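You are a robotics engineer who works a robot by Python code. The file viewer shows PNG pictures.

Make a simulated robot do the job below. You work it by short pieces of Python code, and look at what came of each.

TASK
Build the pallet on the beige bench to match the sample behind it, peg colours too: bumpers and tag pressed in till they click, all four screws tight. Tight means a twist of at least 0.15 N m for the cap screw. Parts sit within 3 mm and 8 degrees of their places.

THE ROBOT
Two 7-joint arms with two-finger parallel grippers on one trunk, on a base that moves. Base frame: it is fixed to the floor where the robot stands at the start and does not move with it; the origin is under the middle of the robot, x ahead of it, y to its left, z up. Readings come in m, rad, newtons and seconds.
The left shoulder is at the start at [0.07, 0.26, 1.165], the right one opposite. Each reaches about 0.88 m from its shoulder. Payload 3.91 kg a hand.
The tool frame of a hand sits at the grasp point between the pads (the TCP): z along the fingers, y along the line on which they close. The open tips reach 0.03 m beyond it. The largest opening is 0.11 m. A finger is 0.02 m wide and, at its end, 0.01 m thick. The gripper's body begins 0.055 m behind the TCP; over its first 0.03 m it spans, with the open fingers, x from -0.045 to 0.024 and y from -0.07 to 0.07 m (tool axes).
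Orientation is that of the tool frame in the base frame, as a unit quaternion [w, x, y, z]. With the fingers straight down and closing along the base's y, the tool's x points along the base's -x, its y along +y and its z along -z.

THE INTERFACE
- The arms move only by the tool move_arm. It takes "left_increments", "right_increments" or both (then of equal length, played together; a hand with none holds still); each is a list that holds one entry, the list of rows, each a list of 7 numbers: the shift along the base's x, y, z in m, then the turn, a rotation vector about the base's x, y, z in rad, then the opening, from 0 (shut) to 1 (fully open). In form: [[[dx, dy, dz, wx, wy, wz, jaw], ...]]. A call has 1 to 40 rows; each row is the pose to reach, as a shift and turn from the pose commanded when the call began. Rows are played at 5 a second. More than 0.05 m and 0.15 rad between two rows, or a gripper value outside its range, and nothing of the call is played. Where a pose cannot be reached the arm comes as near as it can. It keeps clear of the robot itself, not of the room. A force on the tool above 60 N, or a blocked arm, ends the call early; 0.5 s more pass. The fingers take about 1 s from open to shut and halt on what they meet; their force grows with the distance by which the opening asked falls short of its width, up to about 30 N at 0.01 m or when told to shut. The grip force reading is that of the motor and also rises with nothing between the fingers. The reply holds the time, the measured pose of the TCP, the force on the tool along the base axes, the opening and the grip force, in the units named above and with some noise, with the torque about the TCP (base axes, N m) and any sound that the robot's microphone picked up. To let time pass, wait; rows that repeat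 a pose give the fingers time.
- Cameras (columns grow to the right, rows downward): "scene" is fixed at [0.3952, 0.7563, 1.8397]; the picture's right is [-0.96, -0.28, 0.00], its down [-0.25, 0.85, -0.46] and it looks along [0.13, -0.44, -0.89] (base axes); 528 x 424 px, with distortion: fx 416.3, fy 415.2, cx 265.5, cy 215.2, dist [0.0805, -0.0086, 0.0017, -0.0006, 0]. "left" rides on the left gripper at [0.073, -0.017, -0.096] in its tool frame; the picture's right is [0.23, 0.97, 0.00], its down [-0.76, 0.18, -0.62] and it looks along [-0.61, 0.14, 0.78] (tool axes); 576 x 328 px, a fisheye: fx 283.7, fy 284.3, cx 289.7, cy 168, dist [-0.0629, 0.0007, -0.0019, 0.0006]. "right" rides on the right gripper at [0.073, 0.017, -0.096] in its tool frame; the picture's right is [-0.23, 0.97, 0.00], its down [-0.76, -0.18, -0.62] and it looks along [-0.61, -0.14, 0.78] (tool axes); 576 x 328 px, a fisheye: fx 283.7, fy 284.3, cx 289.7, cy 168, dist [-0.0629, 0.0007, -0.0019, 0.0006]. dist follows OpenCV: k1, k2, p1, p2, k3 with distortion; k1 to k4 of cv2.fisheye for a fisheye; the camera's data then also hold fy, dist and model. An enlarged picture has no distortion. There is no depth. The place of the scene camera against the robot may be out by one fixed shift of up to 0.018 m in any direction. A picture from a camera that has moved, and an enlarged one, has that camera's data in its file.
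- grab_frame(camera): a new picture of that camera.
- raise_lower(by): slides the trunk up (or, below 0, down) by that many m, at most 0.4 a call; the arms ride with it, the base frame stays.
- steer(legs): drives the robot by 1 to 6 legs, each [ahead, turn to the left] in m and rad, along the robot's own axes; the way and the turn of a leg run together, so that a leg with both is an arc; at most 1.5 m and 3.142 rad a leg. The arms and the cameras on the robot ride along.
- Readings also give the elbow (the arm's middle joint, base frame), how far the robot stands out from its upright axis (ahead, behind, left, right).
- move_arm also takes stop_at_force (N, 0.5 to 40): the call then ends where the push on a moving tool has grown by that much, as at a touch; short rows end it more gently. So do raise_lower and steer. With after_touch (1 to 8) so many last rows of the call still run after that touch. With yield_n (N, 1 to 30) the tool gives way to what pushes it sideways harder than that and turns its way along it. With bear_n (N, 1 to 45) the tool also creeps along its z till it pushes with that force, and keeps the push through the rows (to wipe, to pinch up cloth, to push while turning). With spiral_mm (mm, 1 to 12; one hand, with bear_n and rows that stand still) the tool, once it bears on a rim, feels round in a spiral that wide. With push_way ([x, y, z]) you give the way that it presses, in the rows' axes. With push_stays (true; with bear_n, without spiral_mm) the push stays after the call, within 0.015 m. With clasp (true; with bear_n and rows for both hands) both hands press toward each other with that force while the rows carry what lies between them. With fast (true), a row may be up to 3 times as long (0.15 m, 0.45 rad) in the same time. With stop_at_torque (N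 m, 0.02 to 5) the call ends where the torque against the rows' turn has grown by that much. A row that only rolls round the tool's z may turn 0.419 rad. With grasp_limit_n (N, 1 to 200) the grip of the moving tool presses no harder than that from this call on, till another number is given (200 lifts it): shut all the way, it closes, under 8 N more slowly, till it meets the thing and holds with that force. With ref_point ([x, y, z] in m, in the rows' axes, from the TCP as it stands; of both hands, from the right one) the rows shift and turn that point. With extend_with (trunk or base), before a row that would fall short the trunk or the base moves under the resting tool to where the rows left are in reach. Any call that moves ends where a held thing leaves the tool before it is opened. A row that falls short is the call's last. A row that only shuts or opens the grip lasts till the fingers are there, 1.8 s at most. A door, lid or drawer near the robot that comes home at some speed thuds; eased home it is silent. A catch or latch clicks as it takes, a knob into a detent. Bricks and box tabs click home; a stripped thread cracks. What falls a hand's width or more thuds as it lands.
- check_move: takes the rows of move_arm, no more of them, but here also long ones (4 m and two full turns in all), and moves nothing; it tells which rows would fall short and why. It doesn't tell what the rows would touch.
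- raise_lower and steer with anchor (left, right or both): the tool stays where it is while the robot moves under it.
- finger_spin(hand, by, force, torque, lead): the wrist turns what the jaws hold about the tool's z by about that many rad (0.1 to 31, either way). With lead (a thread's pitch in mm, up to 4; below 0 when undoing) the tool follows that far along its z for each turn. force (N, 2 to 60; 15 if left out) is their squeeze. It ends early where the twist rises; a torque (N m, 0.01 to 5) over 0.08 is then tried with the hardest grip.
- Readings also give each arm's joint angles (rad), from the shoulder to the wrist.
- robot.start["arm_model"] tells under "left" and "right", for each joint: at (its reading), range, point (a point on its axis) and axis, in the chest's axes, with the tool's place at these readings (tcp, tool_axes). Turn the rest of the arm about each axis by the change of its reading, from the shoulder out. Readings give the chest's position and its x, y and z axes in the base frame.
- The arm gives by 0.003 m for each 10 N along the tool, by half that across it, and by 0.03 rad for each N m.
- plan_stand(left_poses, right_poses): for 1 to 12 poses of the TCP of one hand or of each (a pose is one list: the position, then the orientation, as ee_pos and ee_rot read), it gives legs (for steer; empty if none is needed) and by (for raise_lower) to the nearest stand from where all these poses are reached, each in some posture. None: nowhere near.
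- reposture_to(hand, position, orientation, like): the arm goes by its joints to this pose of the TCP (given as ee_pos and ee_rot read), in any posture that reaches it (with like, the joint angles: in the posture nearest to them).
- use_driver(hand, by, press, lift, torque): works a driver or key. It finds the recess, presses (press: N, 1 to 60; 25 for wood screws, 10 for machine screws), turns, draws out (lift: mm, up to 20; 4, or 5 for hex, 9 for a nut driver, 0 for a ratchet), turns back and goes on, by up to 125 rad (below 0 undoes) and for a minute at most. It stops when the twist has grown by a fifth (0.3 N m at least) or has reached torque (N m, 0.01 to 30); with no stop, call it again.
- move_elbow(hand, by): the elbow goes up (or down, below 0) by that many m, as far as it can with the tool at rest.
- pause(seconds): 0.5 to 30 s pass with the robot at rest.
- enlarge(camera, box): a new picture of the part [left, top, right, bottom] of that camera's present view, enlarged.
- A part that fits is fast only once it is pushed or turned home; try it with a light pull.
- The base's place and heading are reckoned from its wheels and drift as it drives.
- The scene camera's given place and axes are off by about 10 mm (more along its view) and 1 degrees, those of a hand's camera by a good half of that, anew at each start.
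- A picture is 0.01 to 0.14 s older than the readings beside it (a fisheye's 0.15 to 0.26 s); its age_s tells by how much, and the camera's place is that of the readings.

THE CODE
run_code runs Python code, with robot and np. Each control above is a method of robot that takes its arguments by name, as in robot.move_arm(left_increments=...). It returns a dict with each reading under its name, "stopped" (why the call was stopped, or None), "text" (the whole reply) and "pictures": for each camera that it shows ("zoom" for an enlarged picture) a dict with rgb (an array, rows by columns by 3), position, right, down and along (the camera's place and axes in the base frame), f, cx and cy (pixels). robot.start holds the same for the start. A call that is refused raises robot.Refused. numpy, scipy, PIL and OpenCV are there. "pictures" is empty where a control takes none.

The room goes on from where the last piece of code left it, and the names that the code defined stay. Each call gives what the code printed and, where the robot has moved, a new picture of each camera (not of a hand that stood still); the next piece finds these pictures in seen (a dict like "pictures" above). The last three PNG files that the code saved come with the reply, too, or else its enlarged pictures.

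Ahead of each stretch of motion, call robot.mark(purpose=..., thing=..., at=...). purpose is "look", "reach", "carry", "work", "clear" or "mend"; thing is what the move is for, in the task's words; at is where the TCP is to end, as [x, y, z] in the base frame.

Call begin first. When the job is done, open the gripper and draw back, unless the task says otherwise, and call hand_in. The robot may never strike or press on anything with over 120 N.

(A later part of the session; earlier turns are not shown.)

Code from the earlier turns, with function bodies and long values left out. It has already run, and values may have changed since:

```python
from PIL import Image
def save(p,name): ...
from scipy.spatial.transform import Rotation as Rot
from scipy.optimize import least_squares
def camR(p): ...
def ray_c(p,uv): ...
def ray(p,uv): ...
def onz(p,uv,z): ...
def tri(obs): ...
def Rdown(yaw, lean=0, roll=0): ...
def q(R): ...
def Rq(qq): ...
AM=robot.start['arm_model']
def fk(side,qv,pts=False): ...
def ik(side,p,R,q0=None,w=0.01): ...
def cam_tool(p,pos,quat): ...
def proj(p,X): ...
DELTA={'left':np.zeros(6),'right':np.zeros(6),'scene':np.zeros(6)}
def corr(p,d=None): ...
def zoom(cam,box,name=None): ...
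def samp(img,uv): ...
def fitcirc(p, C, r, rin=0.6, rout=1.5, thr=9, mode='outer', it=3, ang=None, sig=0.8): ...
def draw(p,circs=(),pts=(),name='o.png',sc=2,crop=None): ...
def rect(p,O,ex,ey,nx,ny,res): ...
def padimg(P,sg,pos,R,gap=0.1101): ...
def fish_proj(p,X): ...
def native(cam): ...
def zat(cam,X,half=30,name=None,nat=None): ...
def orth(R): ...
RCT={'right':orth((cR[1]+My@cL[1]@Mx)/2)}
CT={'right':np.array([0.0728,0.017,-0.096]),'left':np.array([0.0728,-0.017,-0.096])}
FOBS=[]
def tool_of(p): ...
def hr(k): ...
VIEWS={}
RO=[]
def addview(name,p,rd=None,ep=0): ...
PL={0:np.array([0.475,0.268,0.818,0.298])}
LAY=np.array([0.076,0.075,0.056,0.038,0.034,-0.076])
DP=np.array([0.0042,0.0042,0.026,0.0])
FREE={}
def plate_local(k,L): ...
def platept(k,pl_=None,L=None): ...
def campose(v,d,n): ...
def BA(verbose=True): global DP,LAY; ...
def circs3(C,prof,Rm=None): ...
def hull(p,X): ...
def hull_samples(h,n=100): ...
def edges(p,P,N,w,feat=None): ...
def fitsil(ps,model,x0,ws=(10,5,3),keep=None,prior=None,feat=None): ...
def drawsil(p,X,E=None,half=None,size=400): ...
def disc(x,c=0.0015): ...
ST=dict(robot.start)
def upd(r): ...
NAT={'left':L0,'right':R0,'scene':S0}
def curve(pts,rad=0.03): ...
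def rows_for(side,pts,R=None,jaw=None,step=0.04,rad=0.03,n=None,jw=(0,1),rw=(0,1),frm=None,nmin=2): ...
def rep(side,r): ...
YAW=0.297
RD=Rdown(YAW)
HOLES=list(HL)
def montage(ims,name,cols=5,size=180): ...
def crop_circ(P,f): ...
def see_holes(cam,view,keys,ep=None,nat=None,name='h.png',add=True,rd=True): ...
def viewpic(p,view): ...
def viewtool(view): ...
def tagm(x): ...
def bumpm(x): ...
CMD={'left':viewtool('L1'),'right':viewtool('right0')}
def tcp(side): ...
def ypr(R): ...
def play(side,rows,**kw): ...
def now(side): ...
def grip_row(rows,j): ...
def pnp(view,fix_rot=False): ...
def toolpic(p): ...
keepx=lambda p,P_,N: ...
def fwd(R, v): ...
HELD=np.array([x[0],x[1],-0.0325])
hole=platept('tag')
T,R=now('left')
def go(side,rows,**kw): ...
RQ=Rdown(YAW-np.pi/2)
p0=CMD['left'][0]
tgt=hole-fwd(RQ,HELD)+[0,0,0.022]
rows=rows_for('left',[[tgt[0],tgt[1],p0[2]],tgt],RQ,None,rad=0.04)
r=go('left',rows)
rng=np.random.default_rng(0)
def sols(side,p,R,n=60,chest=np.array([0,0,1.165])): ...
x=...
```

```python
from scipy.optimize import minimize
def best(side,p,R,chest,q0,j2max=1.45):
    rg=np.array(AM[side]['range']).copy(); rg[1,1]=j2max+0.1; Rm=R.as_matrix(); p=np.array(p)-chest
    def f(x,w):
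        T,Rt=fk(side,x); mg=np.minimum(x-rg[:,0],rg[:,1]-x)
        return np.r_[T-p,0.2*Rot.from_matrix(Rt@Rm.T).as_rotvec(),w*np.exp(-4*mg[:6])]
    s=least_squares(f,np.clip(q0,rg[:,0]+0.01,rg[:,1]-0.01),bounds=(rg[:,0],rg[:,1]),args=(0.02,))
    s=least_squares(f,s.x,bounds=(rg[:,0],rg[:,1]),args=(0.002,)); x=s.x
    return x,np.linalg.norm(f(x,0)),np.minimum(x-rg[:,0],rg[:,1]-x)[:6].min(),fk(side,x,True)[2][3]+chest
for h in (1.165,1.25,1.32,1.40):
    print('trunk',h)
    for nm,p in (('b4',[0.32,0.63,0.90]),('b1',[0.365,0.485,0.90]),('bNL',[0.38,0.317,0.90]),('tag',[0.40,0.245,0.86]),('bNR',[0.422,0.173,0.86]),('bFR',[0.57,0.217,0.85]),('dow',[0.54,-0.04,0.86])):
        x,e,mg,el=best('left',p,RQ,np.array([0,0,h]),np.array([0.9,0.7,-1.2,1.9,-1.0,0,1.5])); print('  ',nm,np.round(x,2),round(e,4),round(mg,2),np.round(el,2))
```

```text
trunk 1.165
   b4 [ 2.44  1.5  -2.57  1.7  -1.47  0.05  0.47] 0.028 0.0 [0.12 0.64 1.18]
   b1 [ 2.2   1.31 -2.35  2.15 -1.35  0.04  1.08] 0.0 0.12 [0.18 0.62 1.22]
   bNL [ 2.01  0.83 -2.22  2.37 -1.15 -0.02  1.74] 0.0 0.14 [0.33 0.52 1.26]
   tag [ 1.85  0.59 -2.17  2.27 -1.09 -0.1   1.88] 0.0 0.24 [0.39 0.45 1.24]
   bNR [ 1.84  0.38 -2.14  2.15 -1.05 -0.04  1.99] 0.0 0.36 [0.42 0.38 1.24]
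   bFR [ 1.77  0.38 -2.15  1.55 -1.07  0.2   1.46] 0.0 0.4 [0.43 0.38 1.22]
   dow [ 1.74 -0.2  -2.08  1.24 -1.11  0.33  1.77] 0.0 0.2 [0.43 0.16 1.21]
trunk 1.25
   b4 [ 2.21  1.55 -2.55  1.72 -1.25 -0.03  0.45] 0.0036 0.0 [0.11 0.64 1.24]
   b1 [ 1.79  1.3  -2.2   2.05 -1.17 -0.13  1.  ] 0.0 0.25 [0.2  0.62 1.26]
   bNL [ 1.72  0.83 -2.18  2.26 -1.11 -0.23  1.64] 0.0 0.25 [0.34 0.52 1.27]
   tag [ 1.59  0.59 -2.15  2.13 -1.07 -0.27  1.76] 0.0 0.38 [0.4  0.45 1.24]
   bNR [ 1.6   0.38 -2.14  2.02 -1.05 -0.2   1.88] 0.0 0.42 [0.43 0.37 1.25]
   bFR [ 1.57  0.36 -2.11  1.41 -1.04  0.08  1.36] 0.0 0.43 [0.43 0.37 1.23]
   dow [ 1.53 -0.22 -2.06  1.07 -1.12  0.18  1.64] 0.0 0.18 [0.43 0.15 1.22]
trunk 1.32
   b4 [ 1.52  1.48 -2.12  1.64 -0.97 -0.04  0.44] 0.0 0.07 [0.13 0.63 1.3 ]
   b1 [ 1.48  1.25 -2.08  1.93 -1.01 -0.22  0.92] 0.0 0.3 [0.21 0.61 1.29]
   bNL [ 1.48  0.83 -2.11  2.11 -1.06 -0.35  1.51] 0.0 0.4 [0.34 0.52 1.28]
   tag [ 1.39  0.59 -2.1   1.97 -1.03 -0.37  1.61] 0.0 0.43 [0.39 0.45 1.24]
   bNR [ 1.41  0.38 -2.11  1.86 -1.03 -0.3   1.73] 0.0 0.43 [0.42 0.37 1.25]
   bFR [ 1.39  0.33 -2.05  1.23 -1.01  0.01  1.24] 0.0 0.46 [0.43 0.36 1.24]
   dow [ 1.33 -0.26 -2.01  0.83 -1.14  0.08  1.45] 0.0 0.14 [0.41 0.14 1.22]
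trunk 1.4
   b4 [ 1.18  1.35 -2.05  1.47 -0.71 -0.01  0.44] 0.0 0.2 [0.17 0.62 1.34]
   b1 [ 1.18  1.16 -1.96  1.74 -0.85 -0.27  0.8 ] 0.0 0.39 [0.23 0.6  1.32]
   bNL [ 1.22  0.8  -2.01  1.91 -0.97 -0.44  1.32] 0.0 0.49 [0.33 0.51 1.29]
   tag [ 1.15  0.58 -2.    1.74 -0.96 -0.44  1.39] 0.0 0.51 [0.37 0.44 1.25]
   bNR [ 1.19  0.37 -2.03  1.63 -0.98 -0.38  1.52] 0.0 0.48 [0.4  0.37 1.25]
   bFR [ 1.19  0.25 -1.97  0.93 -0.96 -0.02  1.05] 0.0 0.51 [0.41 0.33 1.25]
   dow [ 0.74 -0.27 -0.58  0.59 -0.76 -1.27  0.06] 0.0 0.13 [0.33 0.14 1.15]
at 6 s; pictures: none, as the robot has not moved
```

```python
ch=np.array([0,0,1.325]); tg=np.array([tgt[0],tgt[1],0.93])
x1,e,mg,el=best('left',tg,RQ,ch,np.array([1.4,0.6,-2.1,1.9,-1.0,-0.3,1.5])); print(x1,e,mg,el)
q0=np.array(ST['left_joint angles'])
for t in np.linspace(0,1,11):
    T_,R_,P_,_=fk('left',q0+(x1-q0)*t,True); print(round(t,1),T_+ch,'tilt',round(np.degrees(np.arccos(-R_[2,2]))),'elbow',P_[3]+ch)
```

```text
[ 1.5774  0.5918 -2.1421  2.1145 -1.0685 -0.2769  1.7465] 5.0761345366323545e-06 0.3975762066643067 [0.3986 0.4493 1.3105]
0.0 [0.3843 0.3936 1.0632] tilt 0 elbow [0.2646 0.5657 1.438 ]
0.1 [0.3613 0.4597 1.0639] tilt 3 elbow [0.1976 0.5998 1.4359]
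0.2 [0.3313 0.4908 1.0434] tilt 4 elbow [0.1414 0.6238 1.4062]
0.3 [0.3089 0.4851 1.0071] tilt 8 elbow [0.1066 0.6365 1.3562]
0.4 [0.3015 0.447  0.9669] tilt 15 elbow [0.0996 0.6374 1.2972]
0.5 [0.3075 0.3872 0.9346] tilt 21 elbow [0.1216 0.6267 1.2419]
0.6 [0.3196 0.32   0.9161] tilt 26 elbow [0.1681 0.6055 1.2025]
0.7 [0.3318 0.2609 0.9093] tilt 26 elbow [0.2303 0.5754 1.1876]
0.8 [0.3445 0.2237 0.9091] tilt 23 elbow [0.297  0.538  1.2018]
0.9 [0.3647 0.2174 0.9137] tilt 14 elbow [0.3565 0.4954 1.2443]
code28:6: RuntimeWarning: invalid value encountered in arccos
  T_,R_,P_,_=fk('left',q0+(x1-q0)*t,True); print(round(t,1),T_+ch,'tilt',round(np.degrees(np.arccos(-R_[2,2]))),'elbow',P_[3]+ch)
Traceback (most recent call last):
  File "code28", line 6, in <module>
    T_,R_,P_,_=fk('left',q0+(x1-q0)*t,True); print(round(t,1),T_+ch,'tilt',round(np.degrees(np.arccos(-R_[2,2]))),'elbow',P_[3]+ch)
                                                                           ~~~~~^^^^^^^^^^^^^^^^^^^^^^^^^^^^^^^^^
ValueError: cannot convert float NaN to integer
at 6 s; pictures: none, as the robot has not moved
```

```python
robot.mark(purpose='carry',thing='tag',at=tg.tolist())
r=upd(robot.raise_lower(by=0.16)); rep('left',r); print(r['chest position'],r['right_ee_pos'])
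r=upd(robot.reposture_to(hand='left',position=tg.tolist(),orientation=q(RQ),like=x1.tolist())); rep('left',r); print(r['left_joint angles'],r['chest position'])
CMD['left']=(tg.copy(),RQ); CMD['right']=(CMD['right'][0]+[0,0,0.16],CMD['right'][1])
T,R=now('left'); now('right')
see_holes('left','L4',HOLES,nat=NAT['left'],name='z3.png',rd=False); pnp('L4')
P=zat('left',T+fwd(R,HELD),55,'z1.png')
Q=zat('right',T+fwd(R,HELD),30,'z2.png')
```

```text
left t 8.9 pos [0.3846, 0.3947, 1.0611] ypr [ 0.2931 -0.0037 -0.0026] F [0.5, -0.1, 0.5] T [0.04, -0.04, -0.03] gap 0.0246 30.4 stop None []
[0.0008, 0.0004, 1.3248] [0.3148, 0.0339, 1.3111]
Traceback (most recent call last):
  File "code29", line 4, in <module>
    r=upd(robot.reposture_to(hand='left',position=tg.tolist(),orientation=q(RQ),like=x1.tolist())); rep('left',r); print(r['left_joint angles'],r['chest position'])
          ~~~~~~~~~~~~~~~~~~^^^^^^^^^^^^^^^^^^^^^^^^^^^^^^^^^^^^^^^^^^^^^^^^^^^^^^^^^^^^^^^^^^^^^
Refused: it found no way there; nothing moved
at 9 s; pictures: scene, right, left
```

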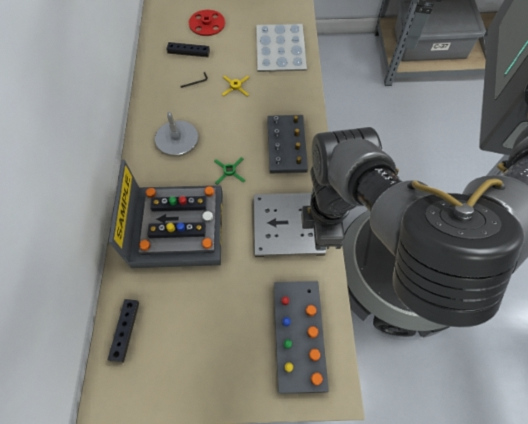

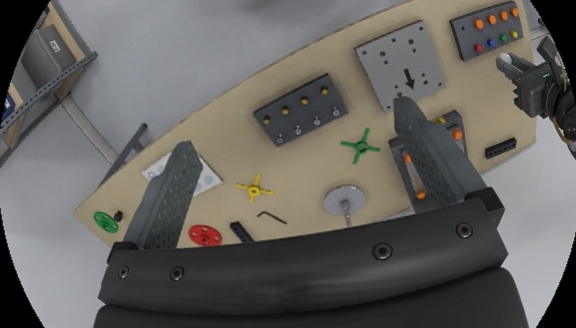

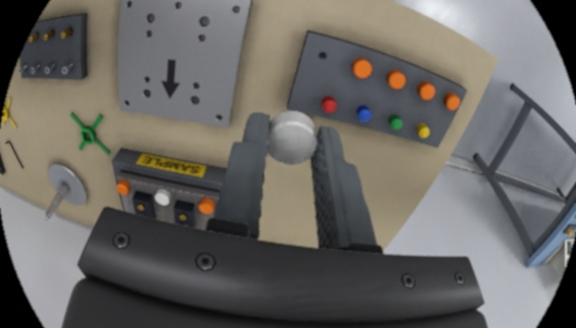

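```python
CMD['left']=(CMD['left'][0]+[0,0,0.16],CMD['left'][1]); CMD['right']=(CMD['right'][0]+[0,0,0.16],CMD['right'][1])
T,R=now('left'); now('right')
import io,contextlib
def quiet(f,*a,**k):
    with contextlib.redirect_stdout(io.StringIO()): return f(*a,**k)
print(len(quiet(see_holes,'left','L4',HOLES,nat=NAT['left'],name=None,rd=False))); pnp('L4')
print(len(quiet(see_holes,'right','R1',HOLES,nat=NAT['right'],name=None,rd=False))); pnp('R1')
Q=zat('right',T+fwd(R,HELD),20,'z2.png')
RrailA=zoom('right',[200,190,290,260],'z1.png'); RrailA['view']='R1'
RrailB=zoom('right',[470,115,540,180],'z3.png'); RrailB['view']='R1'
Rscrew1=zoom('right',[245,65,355,155]); Rscrew1['view']='R1'
done=False
for z in (0.96,1.0,1.04):
    tg=np.array([tgt[0],tgt[1],z]); x1,e,mg,el=best('left',tg,RQ,ch,x1)
    try:
        robot.mark(purpose='carry',thing='tag',at=tg.tolist())
        r=upd(robot.reposture_to(hand='left',position=tg.tolist(),orientation=q(RQ),like=x1.tolist())); rep('left',r); print(r['left_joint angles'],r['chest position']); done=True
        CMD['left']=(tg.copy(),RQ); break
    except robot.Refused as e: print(z,e)
```

```text
left now [0.3856 0.395  1.0628] [ 0.2944 -0.0027 -0.0042] minus cmd [ 1.0351 -0.1416 -0.6124] [-3.208  -3.7491 -2.5969]
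right now [0.3165 0.0326 1.3112] [0.0005 0.0021 0.0001] minus cmd [ 0.9528 -0.563  -1.5511] [-0.7968  2.2609  0.4246]
11
pnp L4 [-1.0655  0.2054 -0.4664 -0.375   1.0196  1.7331] sd [0.3253 0.3318 0.3474 1.2737 1.3853 0.5185]
13
pnp R1 [-0.6615  0.8151  1.0465  0.4195 -0.7596 -0.0042] sd [0.7465 0.7435 0.7511 1.4774 1.4642 0.742 ]
0.96 it found no way there; nothing moved
1.0 it found no way there; nothing moved
1.04 it found no way there; nothing moved
at 9 s; pictures: scene, z2.png, z1.png, z3.png
```

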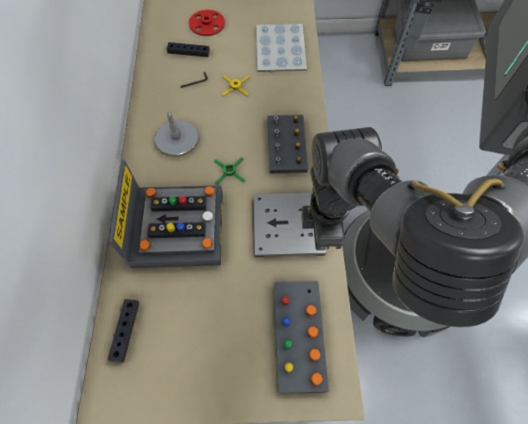

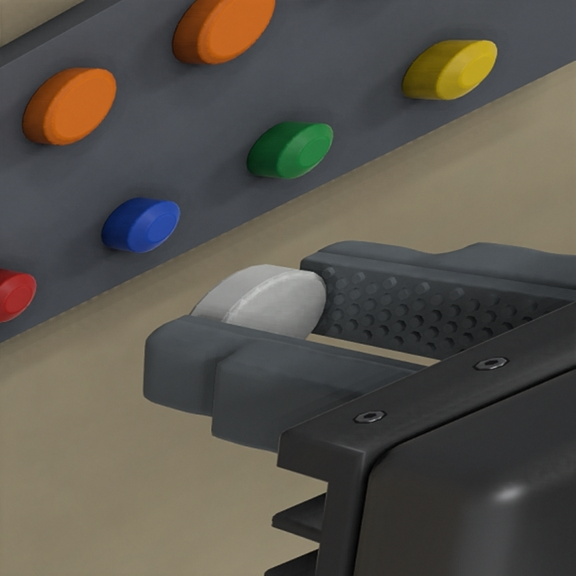

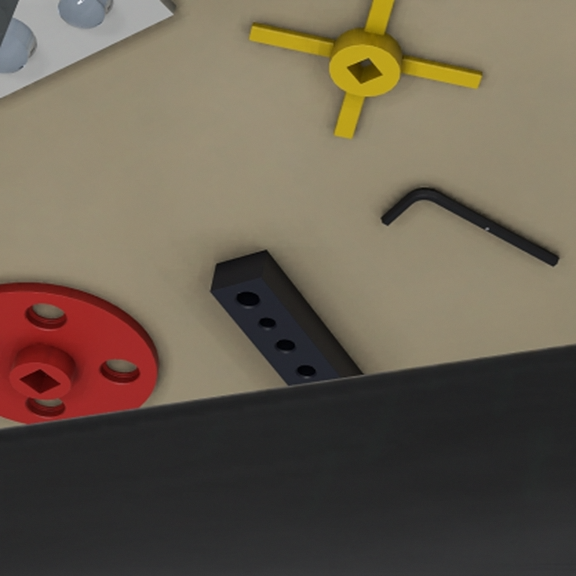

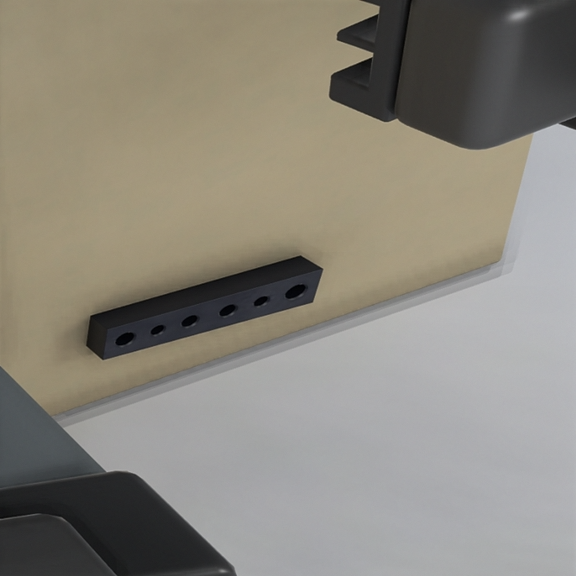

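```python
p0=CMD['left'][0]
def chk(side,rows): return robot.check_move(**{side+'_increments':[rows]})['text']
for nm,pts,R_ in (('direct',[[tgt[0],tgt[1],0.95],tgt],RQ),('down first',[[p0[0],p0[1],0.93],[tgt[0],tgt[1],0.91],tgt],RQ),('down only',[[p0[0],p0[1],0.90]],RQ),('via left',[[0.36,0.5,0.93],[tgt[0],tgt[1],0.91],tgt],RQ),('via b4',[[0.32,0.62,0.92],[tgt[0],tgt[1],0.91],tgt],RQ),('direct -0.6',[[tgt[0],tgt[1],0.95],tgt],Rdown(-0.6)),('level',[[tgt[0],tgt[1],1.06]],RQ),('turn',[p0],RQ)):
    rows=rows_for('left',pts,R_,None,rad=0.06); print(nm,len(rows),chk('left',rows))
```

```text
direct 18 left hand would fall short: row 9, 10, 11, 12, 13, 14, 15, 16, 17, 18 (row 9: joint 1, 2 at its end (1 is at the shoulder); short by 0.006 m and 0.035 rad; another posture of the arm reaches the last pose; with extend_with the robot looks for a place from which the rows are in reach)
down first 18 left hand would fall short: row 9, 10, 11, 12, 13, 14, 15, 16, 17, 18 (row 9: joint 1, 2 at its end (1 is at the shoulder); short by 0.016 m and 0.087 rad; another posture of the arm reaches the last pose; with extend_with the robot looks for a place from which the rows are in reach)
down only 18 left hand would fall short: row 13, 14, 15, 16, 17, 18 (row 13: joint 1, 2 at its end (1 is at the shoulder); short by 0.003 m and 0.017 rad; another posture of the arm reaches the last pose; with extend_with the robot looks for a place from which the rows are in reach)
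via left 18 left hand would fall short: row 10, 11, 12, 13, 14, 15, 16, 17, 18 (row 10: joint 1 at its end (1 is at the shoulder); short by 0.035 m and 0.122 rad; another posture of the arm reaches the last pose; with extend_with the robot looks for a place from which the rows are in reach)
via b4 24 left hand would fall short: row 15, 16, 17, 18, 19, 20, 21, 22, 23, 24 (row 15: joint 1 at its end (1 is at the shoulder); short by 0.032 m and 0.087 rad; another posture of the arm reaches the last pose; with extend_with the robot looks for a place from which the rows are in reach)
direct -0.6 10 left hand would fall short: row 5, 6, 7, 8, 9, 10 (row 5: joint 1, 2 at its end (1 is at the shoulder); short by 0.007 m and 0.017 rad; another posture of the arm reaches the last pose; with extend_with the robot looks for a place from which the rows are in reach)
level 18 every row is in reach
turn 18 every row is in reach
at 9 s; pictures: scene
```

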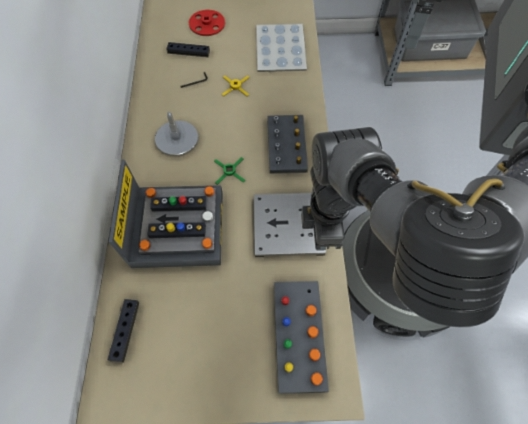

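```python
q0=np.array(ST['left_joint angles']); print(q0)
def swing(q0,x1,side='left'):
    Ts=[];tl=[]
    for t in np.linspace(0,1,21):
        T_,R_=fk(side,q0+(x1-q0)*t); Ts.append(T_+ch); tl.append(np.degrees(np.arccos(np.clip(-R_[2,2],-1,1))))
    Ts=np.array(Ts); a,b=Ts[0],Ts[-1]; u=np.clip(((Ts-a)@(b-a))/max((b-a)@(b-a),1e-9),0,1)
    return round(np.linalg.norm(Ts-(a+u[:,None]*(b-a)),axis=1).max(),3),round(min(a[2],b[2])-Ts[:,2].min(),3),round(max(tl))
for p in ([tgt[0],tgt[1],0.93],[0.39,0.36,0.93]):
    S=sols('left',p,RQ,60,ch); S.sort(key=lambda s:(s[0][4]>0,s[0][2])); print(p); last=None
    for x,el,mg in S:
        if last is not None and np.abs(x-last).max()<0.1: continue
        last=x; print('  ',np.round(x,2),np.round(el,2),round(mg,2),swing(q0,x))
```

```text
[-0.937  2.152  0.654  2.279 -1.079  0.024  3.007]
[np.float64(0.4014634980394169), np.float64(0.24471147805999563), 0.93]
   [ 1.78  0.41 -2.54  2.13 -0.7  -0.24  1.8 ] [0.42 0.4  1.38] 0.03 (np.float64(0.123), np.float64(0.022), 37)
   [ 1.59  0.59 -2.16  2.12 -1.05 -0.27  1.75] [0.4  0.45 1.31] 0.4 (np.float64(0.136), np.float64(0.021), 27)
   [ 1.48  0.64 -1.97  2.11 -1.21 -0.3   1.73] [0.39 0.46 1.28] 0.26 (np.float64(0.142), np.float64(0.022), 23)
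   [ 1.41  0.66 -1.87  2.1  -1.29 -0.31  1.72] [0.38 0.47 1.27] 0.18 (np.float64(0.145), np.float64(0.023), 21)
   [ 1.3   0.67 -1.71  2.1  -1.41 -0.33  1.71] [0.37 0.47 1.24] 0.06 (np.float64(0.151), np.float64(0.023), 18)
[0.39, 0.36, 0.93]
   [ 1.8   0.8  -2.54  2.11 -0.79 -0.23  1.43] [0.34 0.52 1.36] 0.03 (np.float64(0.133), np.float64(0.028), 25)
   [ 1.53  0.96 -2.07  2.1  -1.12 -0.28  1.38] [0.31 0.55 1.3 ] 0.35 (np.float64(0.148), np.float64(0.017), 16)
   [ 1.42  0.98 -1.9   2.1  -1.21 -0.29  1.37] [0.3  0.56 1.28] 0.25 (np.float64(0.153), np.float64(0.014), 13)
   [ 1.26  1.   -1.66  2.09 -1.34 -0.31  1.35] [0.29 0.56 1.25] 0.12 (np.float64(0.158), np.float64(0.01), 10)
   [ 1.15  1.   -1.49  2.08 -1.44 -0.33  1.34] [0.28 0.56 1.23] 0.03 (np.float64(0.161), np.float64(0.008), 8)
   [ 1.5  -0.37  2.02  2.1   1.18 -0.29  1.76] [0.43 0.15 1.29] 0.03 (np.float64(0.679), np.float64(0.013), 171)
   [ 1.8  -0.12  2.54  2.12  0.63 -0.22  1.67] [0.44 0.23 1.38] 0.03 (np.float64(0.737), np.float64(0.023), 172)
at 9 s; pictures: none, as the robot has not moved
```

```python
tg=np.array([0.39,0.36,0.93]); done=False
for like in ([1.53,0.96,-2.07,2.1,-1.12,-0.28,1.38],[1.26,1.0,-1.66,2.09,-1.34,-0.31,1.35],None):
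    try:
        robot.mark(purpose='carry',thing='tag',at=tg.tolist())
        kw={} if like is None else dict(like=like)
        r=upd(robot.reposture_to(hand='left',position=tg.tolist(),orientation=q(RQ),**kw)); rep('left',r); print(like,r['left_joint angles'],r['chest position']); done=True
        CMD['left']=(tg.copy(),RQ); break
    except robot.Refused as e: print(like,e)
```

```text
[1.53, 0.96, -2.07, 2.1, -1.12, -0.28, 1.38] it found no way there; nothing moved
[1.26, 1.0, -1.66, 2.09, -1.34, -0.31, 1.35] it found no way there; nothing moved
None it found no way there; nothing moved
at 9 s; pictures: scene
```

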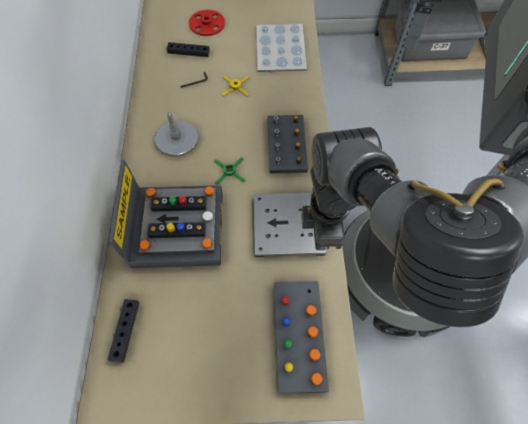

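```python
mid=np.array([0.388,0.385,1.02])
robot.mark(purpose='carry',thing='tag',at=mid.tolist())
r=go('left',rows_for('left',[mid],RQ,None,n=15)if False else rows_for('left',[mid],RQ,None)); print(r['left_joint angles'])
for z in (0.93,0.97):
    tg=np.array([tgt[0],tgt[1],z]); x1,e,mg,el=best('left',tg,RQ,ch,np.array([1.5,0.6,-2.1,2.0,-1.0,-0.3,1.7])); print(swing(np.array(ST['left_joint angles']),x1))
    try:
        robot.mark(purpose='carry',thing='tag',at=tg.tolist())
        r=upd(robot.reposture_to(hand='left',position=tg.tolist(),orientation=q(RQ),like=x1.tolist())); rep('left',r); print(r['left_joint angles'],r['chest position'])
        CMD['left']=(tg.copy(),RQ); break
    except robot.Refused as e: print(z,e)
T,R=now('left')
```

```text
left t 12.8 pos [0.3894, 0.3836, 1.0199] ypr [-1.2698 -0.0036 -0.0048] F [-0.7, 0.4, 0.7] T [-0.04, 0.0, -0.01] gap 0.0246 30.2 stop None ["left joints allow a turn about the tool's z of: [4.363, -1.571]"]
[-1.007, 2.276, 0.496, 2.236, -0.864, -0.061, 1.449]
(np.float64(0.156), np.float64(0.036), 25)
0.93 it found no way there; nothing moved
(np.float64(0.145), np.float64(0.047), 28)
0.97 it found no way there; nothing moved
left now [0.3884 0.3847 1.0189] [-1.2723 -0.0051 -0.0052] minus cmd [ 0.4231 -0.2935 -1.1164] [-6.3792  3.4858  1.4848]
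at 13 s; pictures: scene, left
```

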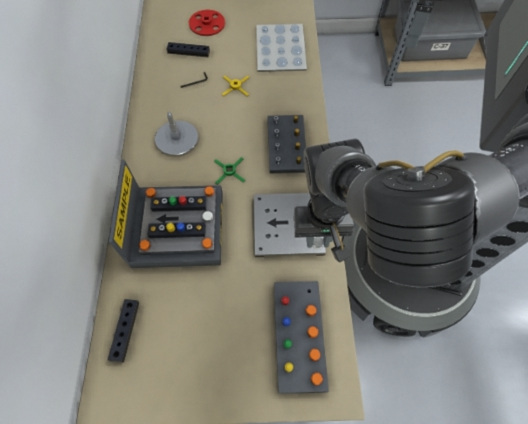

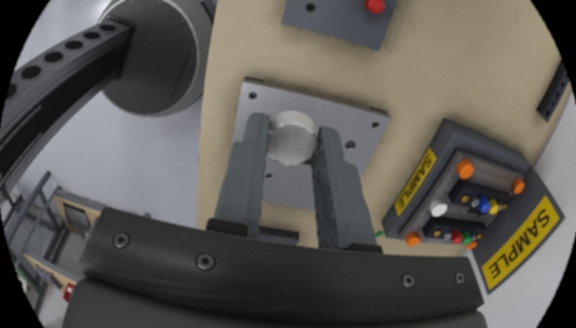

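```python
print(len(quiet(see_holes,'left','L5',HOLES,nat=NAT['left'],name='z1.png',rd=False))); pnp('L5')
Lsamp=zoom('left',[400,140,540,270],'z2.png'); Lsamp['view']='L5'
q0=np.array(ST['left_joint angles']); cands=[]
for p in ([0.39,0.36,0.93],[0.39,0.36,0.90],[0.40,0.30,0.90],[0.39,0.385,0.96]):
    S=sols('left',p,RQ,30,ch); S=[s for s in S if s[0][4]<0 and s[0][1]<1.45]; S.sort(key=lambda s:-s[0][2]); last=None
    for x,el,mg in S:
        if last is not None and np.abs(x-last).max()<0.2: continue
        last=x; cands.append((p,x)); print(p,np.round(x,2),round(mg,2),swing(q0,x))
```

```text
4
pnp L5 [-0.3035  0.4127 -0.0248  0.6143  1.8395  6.8556] sd [0.3852 0.3144 0.3268 1.4004 1.6835 0.886 ]
[0.39, 0.36, 0.93] [ 1.15  1.   -1.49  2.08 -1.44 -0.33  1.34] 0.03 (np.float64(0.188), np.float64(0.015), 8)
[0.39, 0.36, 0.93] [ 1.4   0.99 -1.86  2.09 -1.23 -0.29  1.37] 0.23 (np.float64(0.184), np.float64(0.021), 11)
[0.39, 0.36, 0.9] [ 1.    0.98 -1.37  2.01 -1.44 -0.4   1.26] 0.03 (np.float64(0.197), np.float64(0.008), 9)
[0.39, 0.36, 0.9] [ 1.21  0.98 -1.7   2.02 -1.26 -0.36  1.29] 0.2 (np.float64(0.193), np.float64(0.012), 8)
[0.39, 0.36, 0.9] [ 1.61  0.87 -2.33  2.05 -0.89 -0.29  1.36] 0.23 (np.float64(0.18), np.float64(0.026), 19)
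[0.39, 0.36, 0.9] [ 1.71  0.78 -2.54  2.05 -0.73 -0.27  1.4 ] 0.03 (np.float64(0.172), np.float64(0.032), 23)
[0.4, 0.3, 0.9] [ 1.11  0.82 -1.52  2.02 -1.44 -0.41  1.46] 0.03 (np.float64(0.189), np.float64(0.018), 10)
[0.4, 0.3, 0.9] [ 1.46  0.77 -2.07  2.04 -1.08 -0.33  1.51] 0.39 (np.float64(0.176), np.float64(0.025), 18)
[0.4, 0.3, 0.9] [ 1.62  0.67 -2.37  2.06 -0.85 -0.29  1.56] 0.2 (np.float64(0.166), np.float64(0.03), 25)
[0.39, 0.385, 0.96] [ 1.26  1.08 -1.54  2.11 -1.44 -0.25  1.31] 0.03 (np.float64(0.187), np.float64(0.018), 8)
[0.39, 0.385, 0.96] [ 1.44  1.07 -1.79  2.12 -1.31 -0.23  1.32] 0.15 (np.float64(0.185), np.float64(0.024), 10)
[0.39, 0.385, 0.96] [ 1.8   0.96 -2.36  2.14 -0.99 -0.19  1.36] 0.2 (np.float64(0.174), np.float64(0.04), 19)
at 13 s; pictures: z1.png, z2.png
```

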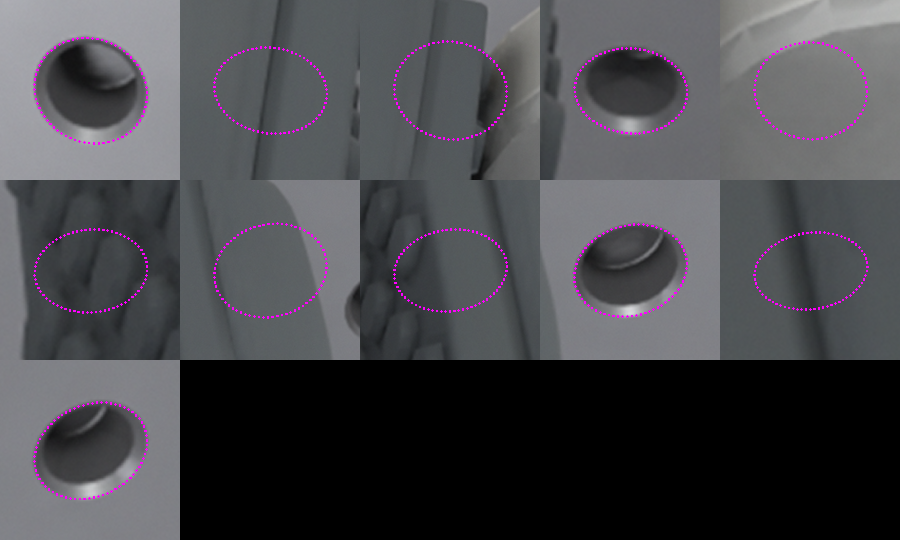

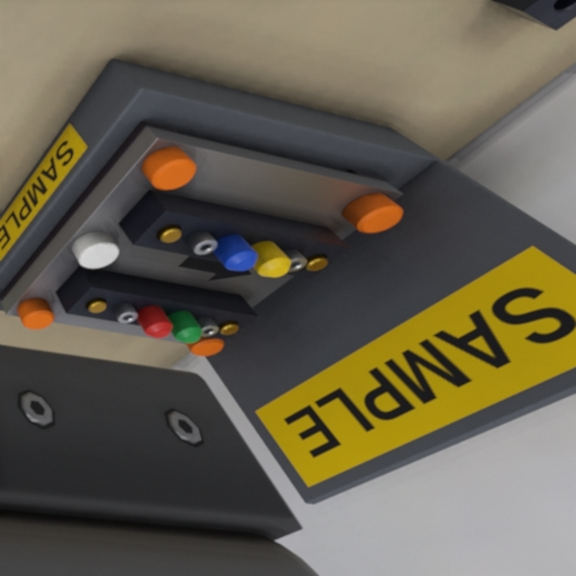

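```python
def swing2(q0,x1,side='left'):
    Ts=np.array([fk(side,q0+(x1-q0)*t)[0] for t in np.linspace(0,1,21)]); return round(np.linalg.norm(Ts-np.linspace(Ts[0],Ts[-1],21),axis=1).max(),3)
tries=[]
for p in ([0.40,0.245,0.90],[0.40,0.30,0.93],[0.39,0.36,0.93],[0.39,0.385,0.96],[0.37,0.42,0.96],[0.36,0.46,0.96],[0.34,0.50,0.98]):
    for seed in ([1.5,0.8,-2.1,2.0,-1.0,-0.3,1.5],[1.1,0.9,-1.5,2.0,-1.4,-0.3,1.4]):
        x,e=ik('left',np.array(p)-ch,RQ.as_matrix(),seed); tries.append((p,x))
done=False
for p,x in tries:
    tg=np.array(p)
    try:
        robot.mark(purpose='carry',thing='tag',at=tg.tolist())
        r=upd(robot.reposture_to(hand='left',position=tg.tolist(),orientation=q(RQ),like=x.tolist())); rep('left',r); print(p,r['left_joint angles'],r['chest position'])
        CMD['left']=(tg.copy(),RQ); done=True; break
    except robot.Refused as e: print(p,np.round(x,2),swing(q0,x),swing2(q0,x),e)
```

```text
[0.4, 0.245, 0.9] [ 1.47  0.6  -2.1   2.05 -1.08 -0.33  1.69] (np.float64(0.167), np.float64(0.028), 23) 0.202 it found no way there; nothing moved
left t 18.0 pos [0.4003, 0.2445, 0.9001] ypr [-1.2726 -0.0004  0.0028] F [-0.8, -0.1, -0.4] T [0.01, 0.0, -0.01] gap 0.0246 30.0 stop None []
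[0.4, 0.245, 0.9] [1.299, 0.66, -1.806, 2.044, -1.304, -0.377, 1.656] [0.0004, 0.0002, 1.3231]
at 18 s; pictures: scene, left
```

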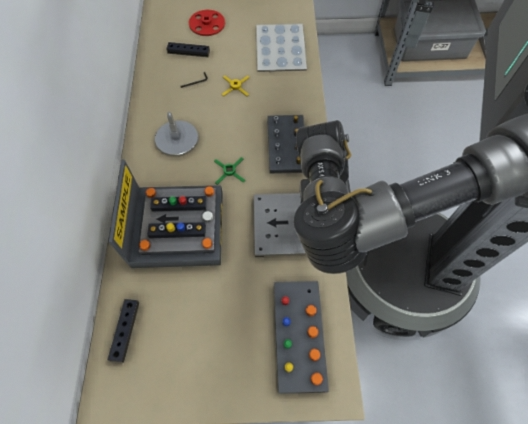

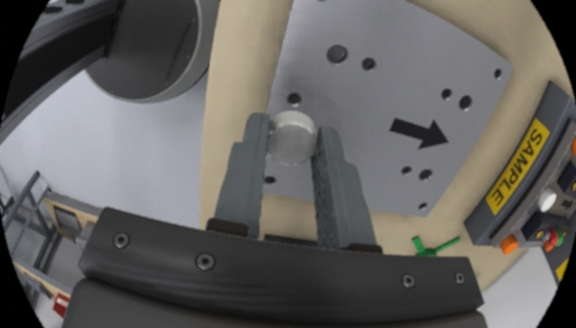

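```python
import inspect
T,R=now('left')
print(len(quiet(see_holes,'left','L6',HOLES,nat=NAT['left'],name='z1.png',rd=False))); pnp('L6')
VP=np.r_[[0.0006]*3,[0.003]*3]
def BA(verbose=True):
    global LAY,DP
    cams=['left','right','scene']; vs=[v for v in VIEWS if not VIEWS[v].get('skip')]; eps=list(PL); fr=list(FREE)
    x0=np.concatenate([DELTA[c] for c in cams]+[VIEWS[v]['n'] for v in vs]+[PL[e] for e in eps]+[DP]+[FREE[k] for k in fr])
    def un(x):
        i=0; D={};N={};P={};F={}
        for c in cams: D[c]=x[i:i+6]; i+=6
        for v in vs: N[v]=x[i:i+6]; i+=6
        for e in eps: P[e]=x[i:i+4]; i+=4
        dp=x[i:i+4]; i+=4
        for k in fr: F[k]=x[i:i+3]; i+=3
        return D,N,P,dp,F
    FO={c:[o for o in FOBS if o[0]==c] for c in ('left','right')}
    FA={c:(np.array([o[1:4] for o in FO[c]],float),np.array([o[4] for o in FO[c]])) for c in FO}
    VO={}
    for v in vs:
        ob=[o for o in RO if o[0]==v]
        if ob: VO[v]=(np.array([plate_local(o[1],LAY) for o in ob]),np.array([o[2] for o in ob]),np.array([o[3] for o in ob])[:,None])
    def f(x,parts=False):
        D,N,P,dp,F=un(x); r=[]
        for v,(X,d,s) in VO.items():
            o,R=campose(VIEWS[v],D[VIEWS[v]['cam']],N[v]); p=P[VIEWS[v]['ep']]; c_,s_=np.cos(p[3]),np.sin(p[3])
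            c=(X@np.array([[c_,s_,0],[-s_,c_,0],[0,0,1]])+p[:3]-o)@R; r.append(((c/np.linalg.norm(c,axis=1)[:,None]-d)/s).ravel())
        r1=np.concatenate(r); r2=[]
        for c in FA:
            a,d=FA[c]; sg,i,j=a.T; off=np.where(j%2==0,1,-1)*(-sg)*dp[0]/4
            X=np.c_[(i-1.5)*dp[0]+off,sg*(0.05505+dp[3]),dp[2]-j*dp[1]]
            o=CT[c]+RCT[c]@D[c][:3]; R=RCT[c]@Rot.from_rotvec(D[c][3:]).as_matrix(); cc=(X-o)@R
            r2.append(((cc/np.linalg.norm(cc,axis=1)[:,None]-d)/0.001).ravel())
        r2=np.concatenate(r2)
        r3=np.concatenate([D[c]/np.r_[[0.004]*3,[0.008]*3] for c in cams[:2]]+[D['scene']/np.r_[[0.015]*3,[0.015]*3],[(dp[2]-0.026)/0.001,dp[3]/0.0005]])
        r4=np.concatenate([N[v]/(VP if VIEWS[v]['cam']!='scene' else (1e-5 if VIEWS[v]['ep']==0 else np.r_[0.02,0.02,1e-4,1e-4,1e-4,0.02])) for v in vs])
        return (r1,r2,r3,r4) if parts else np.concatenate([r1,r2,r3,r4])
    s=least_squares(f,x0,x_scale=1e-3,loss='soft_l1',f_scale=2.5)
    D,N,P,dp,F=un(s.x); DELTA.update(D); PL.update(P); DP=dp
    for v in vs: VIEWS[v]['n']=N[v]
    sd=np.sqrt(np.diag(np.linalg.pinv(s.jac.T@s.jac))); Ds,Ns,Ps,dps,Fs=un(sd)
    if verbose:
        print('rms',[round(float(np.sqrt(np.mean(r**2))),2) for r in f(s.x,True)])
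        for c in cams: print(c,D[c]*1e3,'+-',Ds[c]*1e3)
        for e in eps: print('plate',e,P[e],Ps[e])
        print('dots',dp*1e3,dps*1e3)
        for v in vs[-8:]: print(v,N[v]*1e3)
LAY=np.array([0.0765,0.075,0.056,0.038,0.034,-0.075]); BA()
P=zat('left',T+fwd(R,HELD),55); Pt=toolpic(P)
x,m,data=fitsil([Pt],lambda x:tagm([x[0],x[1],-0.0325]),[0,0],ws=(20,8,3),keep=keepx); print(x*1e3,m)
Image.fromarray(drawsil(Pt,tagm([x[0],x[1],-0.0325]),size=500)).save('z2.png')
Q=zat('right',T+fwd(R,HELD),25,'z3.png')
```

```text
left now [0.3997 0.2468 0.9009] [-1.2742  0.0004  0.0042] minus cmd [-0.284   1.7997  0.9473] [ 1.5766 -3.9501 -0.3711]
6
pnp L6 [-1.4552 -1.4307 -2.5141 -0.228   2.2557  4.1408] sd [0.0711 0.1217 0.1967 1.2721 1.1649 0.4795]
rms [0.23, 0.16, 0.53, 0.75]
left [-1.3696 -4.3546 -1.6381 -5.3779  3.4754 -1.1641] +- [0.1903 0.6101 0.9615 1.1253 1.2348 0.3876]
right [-0.6781 -1.6631 -2.1723  2.7764 -2.0731  1.9222] +- [0.2867 0.6399 0.9644 1.814  1.8472 0.4376]
scene [-5.1631  8.0419 17.5344 -2.1253  3.83   12.6794] +- [5.6854 6.5971 2.5267 5.8762 5.091  1.9297]
plate 0 [0.474  0.2673 0.8191 0.2962] [0.0004 0.0003 0.0011 0.0011]
dots [ 4.1691  4.1805 25.8674 -0.2047] [0.0243 0.0216 0.9495 0.2521]
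scene0 [ 0.  0. -0.  0. -0. -0.]
L1 [ 0.573  -0.5728  0.1722 -0.2396 -1.0549 -0.2939]
L2 [-0.1649 -0.0797  0.4348 -1.4383 -0.037   1.0254]
L3 [ 0.3148  0.509   0.1194 -2.2599  0.3983  0.6825]
L4 [-0.2958 -0.1678 -0.069  -0.1167  0.697   1.0081]
R1 [-0.2864  0.2392  0.2334  2.0925 -0.3811 -0.7745]
L5 [0.1012 0.421  0.2196 1.6236 0.154  7.6725]
L6 [-0.6543 -0.8057 -1.9913 -0.8036  3.3497  3.3946]
[-0.6062 -0.0078] 0.7423139642551178
at 18 s; pictures: z1.png, z2.png, z3.png
```

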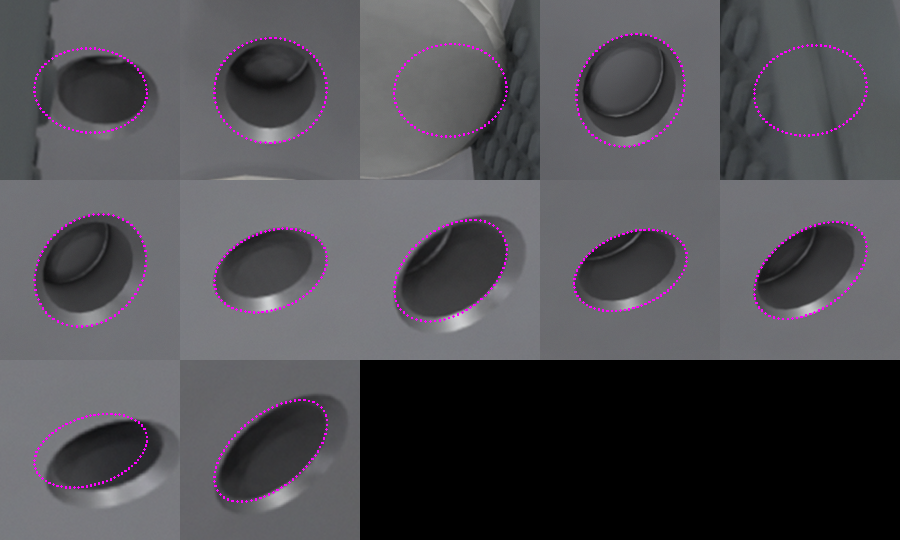

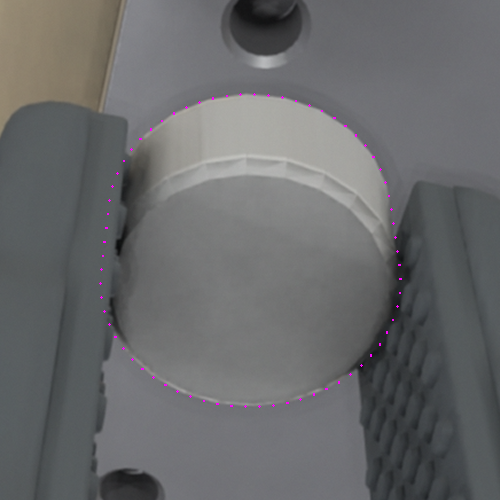

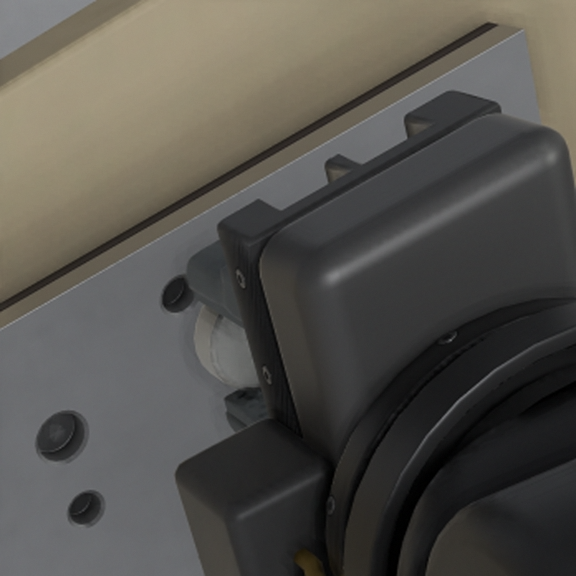

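```python
VN=[10]
def locate(side,keys=None,ep=None,show=None,wide=False):
    global RO
    ep=max(PL) if ep is None else ep; keys=keys or OPEN
    nat=native(side); NAT[side]=nat; VN[0]+=1; view=side[0].upper()+str(VN[0]); addview(view,nat,None,ep); Z={}
    for k in keys:
        X=platept(k,PL[ep]); uv=fish_proj(corr(nat),X)[0]
        if not(25<uv[0]<550 and 8<uv[1]<235): continue
        try: Z[k]=zat(side,circs3(X,[(hr(k),0)]),22,nat=nat)
        except robot.Refused: pass
    for ps in range(3):
        RO=[o for o in RO if o[0]!=view]; ims=[]
        for k,P0 in Z.items():
            P=viewpic(P0,view); X=platept(k,PL[ep]); f=None
            for rin,rout in (((0.7,1.35),(0.5,1.7)) if ps==0 else ((0.8,1.2),)):
                f=fitcirc(P,X,hr(k),rin,rout,thr=3,it=1)
                if f and np.linalg.norm(f['C']-X)<0.006: f=fitcirc(P,f['C'],hr(k),0.8,1.2,thr=3,it=2)
                if f and f['mad']<0.00007 and abs(f['r']/hr(k)-1)<0.03 and len(f['pts'])>45:
                    RO.append((view,k,ray_c(P0,f['uv']),0.0003)); ims.append(crop_circ(P,f)); break
        if not ims: print('no holes'); return None
        quiet(pnp,view)
        if ps==1: break
    T,R=viewtool(view); ks=[o[1] for o in RO if o[0]==view]
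    res=[np.linalg.norm(onz(dict(viewpic(nat,view),model=None,f=1,fy=1,cx=0,cy=0),o[2][:2]/o[2][2],PL[ep][2])-platept(o[1],PL[ep])) for o in RO if o[0]==view]
    print(view,ks,'maxres %.2f'%(max(res)*1e3),'true',T,ypr(R),'true-read',VIEWS[view]['n']*1e3,'true-cmd',(T-CMD[side][0])*1e3)
    if show: montage(ims,show)
    return T,R
OPEN=list(HOLES)
def blank(): Image.new('RGB',(8,8)).save('none.png')
def aim(side,T,R,held,goal,Rgoal):
    # commanded pose that brings the held point to goal, given the true pose T,R now
    p,Rc=CMD[side]; return p+(goal-fwd(Rgoal,held)-T), Rgoal*R.inv()*Rc
T,R=locate('left'); HELD=np.array([-0.0006,0,-0.0325])
hole=platept('tag'); tg,Rg=aim('left',T,R,HELD,hole+[0,0,0.018],RQ)
robot.mark(purpose='carry',thing='tag',at=tg.tolist())
r=go('left',rows_for('left',[tg],Rg,None,step=0.015))
T,R=locate('left',show='z1.png'); print('err',(T+fwd(R,HELD)-hole)*1e3)
Q=zat('right',hole,20,'z3.png')
```

```text
L11 ['bNR', 'tag', 'dNL', 'sNL', 'sFR', 'sFL', 'dFR', 'dFL', 'bFR', 'bFL'] maxres 0.07 true [0.399  0.2459 0.8988] [-1.2705  0.0005  0.0022] true-read [-0.717  -0.8663 -2.1714 -0.496   2.0242  3.642 ] true-cmd [-1.001   0.9334 -1.2242]
left t 19.0 pos [0.402, 0.244, 0.8702] ypr [-1.2726 -0.0004  0.0028] F [-0.6, 0.3, -0.1] T [0.0, -0.01, -0.01] gap 0.0246 29.6 stop None ["left joints allow a turn about the tool's z of: [4.712, -1.396]"]
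L12 ['bNR', 'tag', 'dNL', 'sNL', 'sFR', 'sFL', 'dFR', 'dFL', 'bFR', 'bFL'] maxres 0.05 true [0.4042 0.2445 0.8746] [-1.2743  0.001   0.0007] true-read [ 0.7233  0.0057  2.6871 -0.0764  2.4504  0.631 ] true-cmd [0.7369 0.6322 3.7571]
err [ 1.7511 -0.2616 22.9819]
at 19 s; pictures: scene, left, z1.png, z3.png
```

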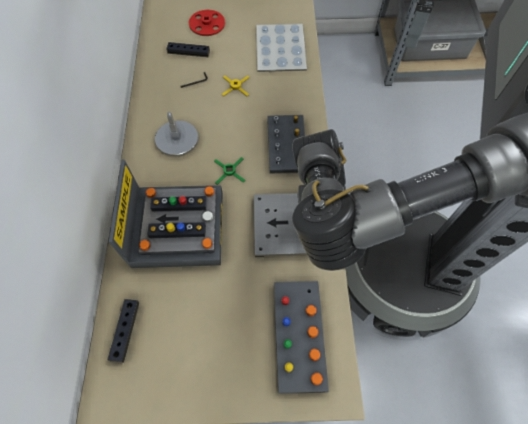

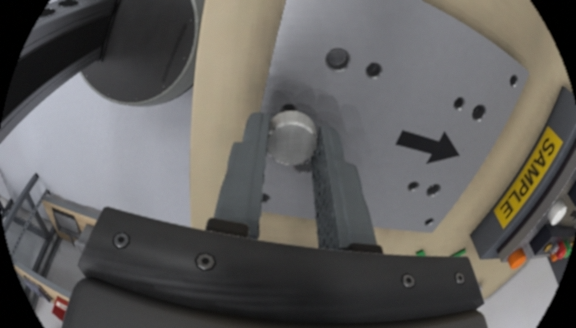

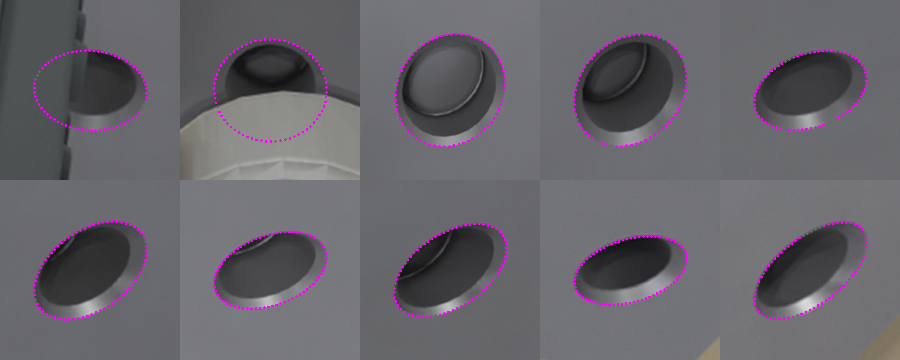

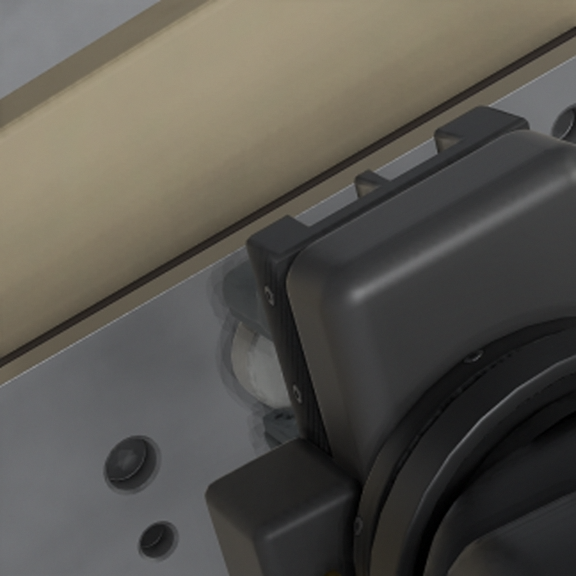

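```python
r=upd(robot.pause(seconds=0.5)); rep('left',r)
T,R=locate('left'); print('err',(T+fwd(R,HELD)-hole)*1e3); blank()
```

```text
left t 19.5 pos [0.402, 0.2439, 0.8705] ypr [-1.2726 -0.0004  0.0028] F [1.0, -0.5, 0.3] T [0.0, 0.02, -0.01] gap 0.0246 29.8 stop None []
L13 ['bNR', 'dNL', 'sNL', 'sFR', 'sFL', 'dFR', 'dFL', 'bFR', 'bFL'] maxres 0.04 true [0.4041 0.2449 0.8718] [-1.2738  0.0004  0.0023] true-read [ 0.6424  0.457  -0.4896  0.1345  0.8609  1.2741] true-cmd [0.6535 0.9432 0.9066]
err [ 1.7216  0.0445 20.1311]
at 20 s; pictures: scene, none.png
```

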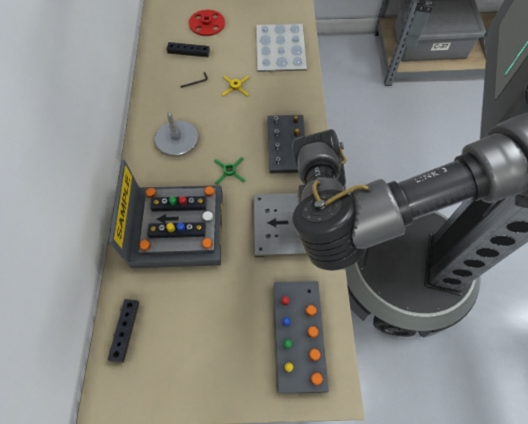

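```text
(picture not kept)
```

```python
tg,Rg=aim('left',T,R,HELD,hole+[0,0,-0.001],RQ); p0=CMD['left'][0]
rows=rows_for('left',[[tg[0],tg[1],p0[2]-0.003],tg],Rg,None,rad=0.003,n=9)
robot.mark(purpose='work',thing='tag',at=tg.tolist())
r=go('left',rows,stop_at_force=7); print(r['text'])
```

```text
left t 21.8 pos [0.4015, 0.2444, 0.8513] ypr [-1.2742 -0.0008 -0.0044] F [-1.6, -0.7, -3.9] T [-0.03, -0.05, -0.01] gap 0.0246 30.0 stop stopped in row 9 (left hand): the force on the tool changed by as much as was asked; the commanded pose now lies on the row's line, as far along as the tool got ["left joints allow a turn about the tool's z of: [4.712, -1.396]", 'heard: snap', "stopped in row 9 (left hand): the force on the tool changed by as much as was asked; the commanded pose now lies on the row's line, as far along as the tool got"]
time: 21.8
left_ee_pos: [0.4015, 0.2444, 0.8513]
left_ee_rot: [-0.001, 0.595, 0.804, -0.002]
left_contact_force: [-1.6, -0.7, -3.9]
left_torque: [-0.03, -0.05, -0.01]
left_finger_gap: 0.0246
left_finger_force: 30.0
left_joint angles: [1.237, 0.63, -1.894, 1.913, -1.157, -0.419, 1.536]
left_elbow: [0.3751, 0.4572, 1.2082]
right_ee_pos: [0.3152, 0.0327, 1.3114]
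right_ee_rot: [0.0, -0.001, 1.0, 0.0]
right_contact_force: [0.1, -0.8, 0.5]
right_torque: [-0.01, 0.01, -0.02]
right_finger_gap: 0.1101
right_finger_force: 0.1
right_joint angles: [2.323, -0.031, -1.436, 1.967, -1.311, 0.719, -2.56]
right_elbow: [0.3416, -0.2152, 1.5851]
left joints allow a turn about the tool's z of: [4.712, -1.396]
trunk travel left (down, up): [-0.835, 0.105]
robot x, y, heading: [-0.0043, -0.0016, -0.006]
stands out: [0.495, 0.284, 0.533, 0.323]
chest position: [0.0008, -0.0001, 1.3245]
chest axes: [[1.0, 0.0, -0.0003], [0.0, 1.0, -0.0002], [0.0003, 0.0002, 1.0]]
heard: snap
stopped in row 9 (left hand): the force on the tool changed by as much as was asked; the commanded pose now lies on the row's line, as far along as the tool got
at 22 s; pictures: scene, left
```

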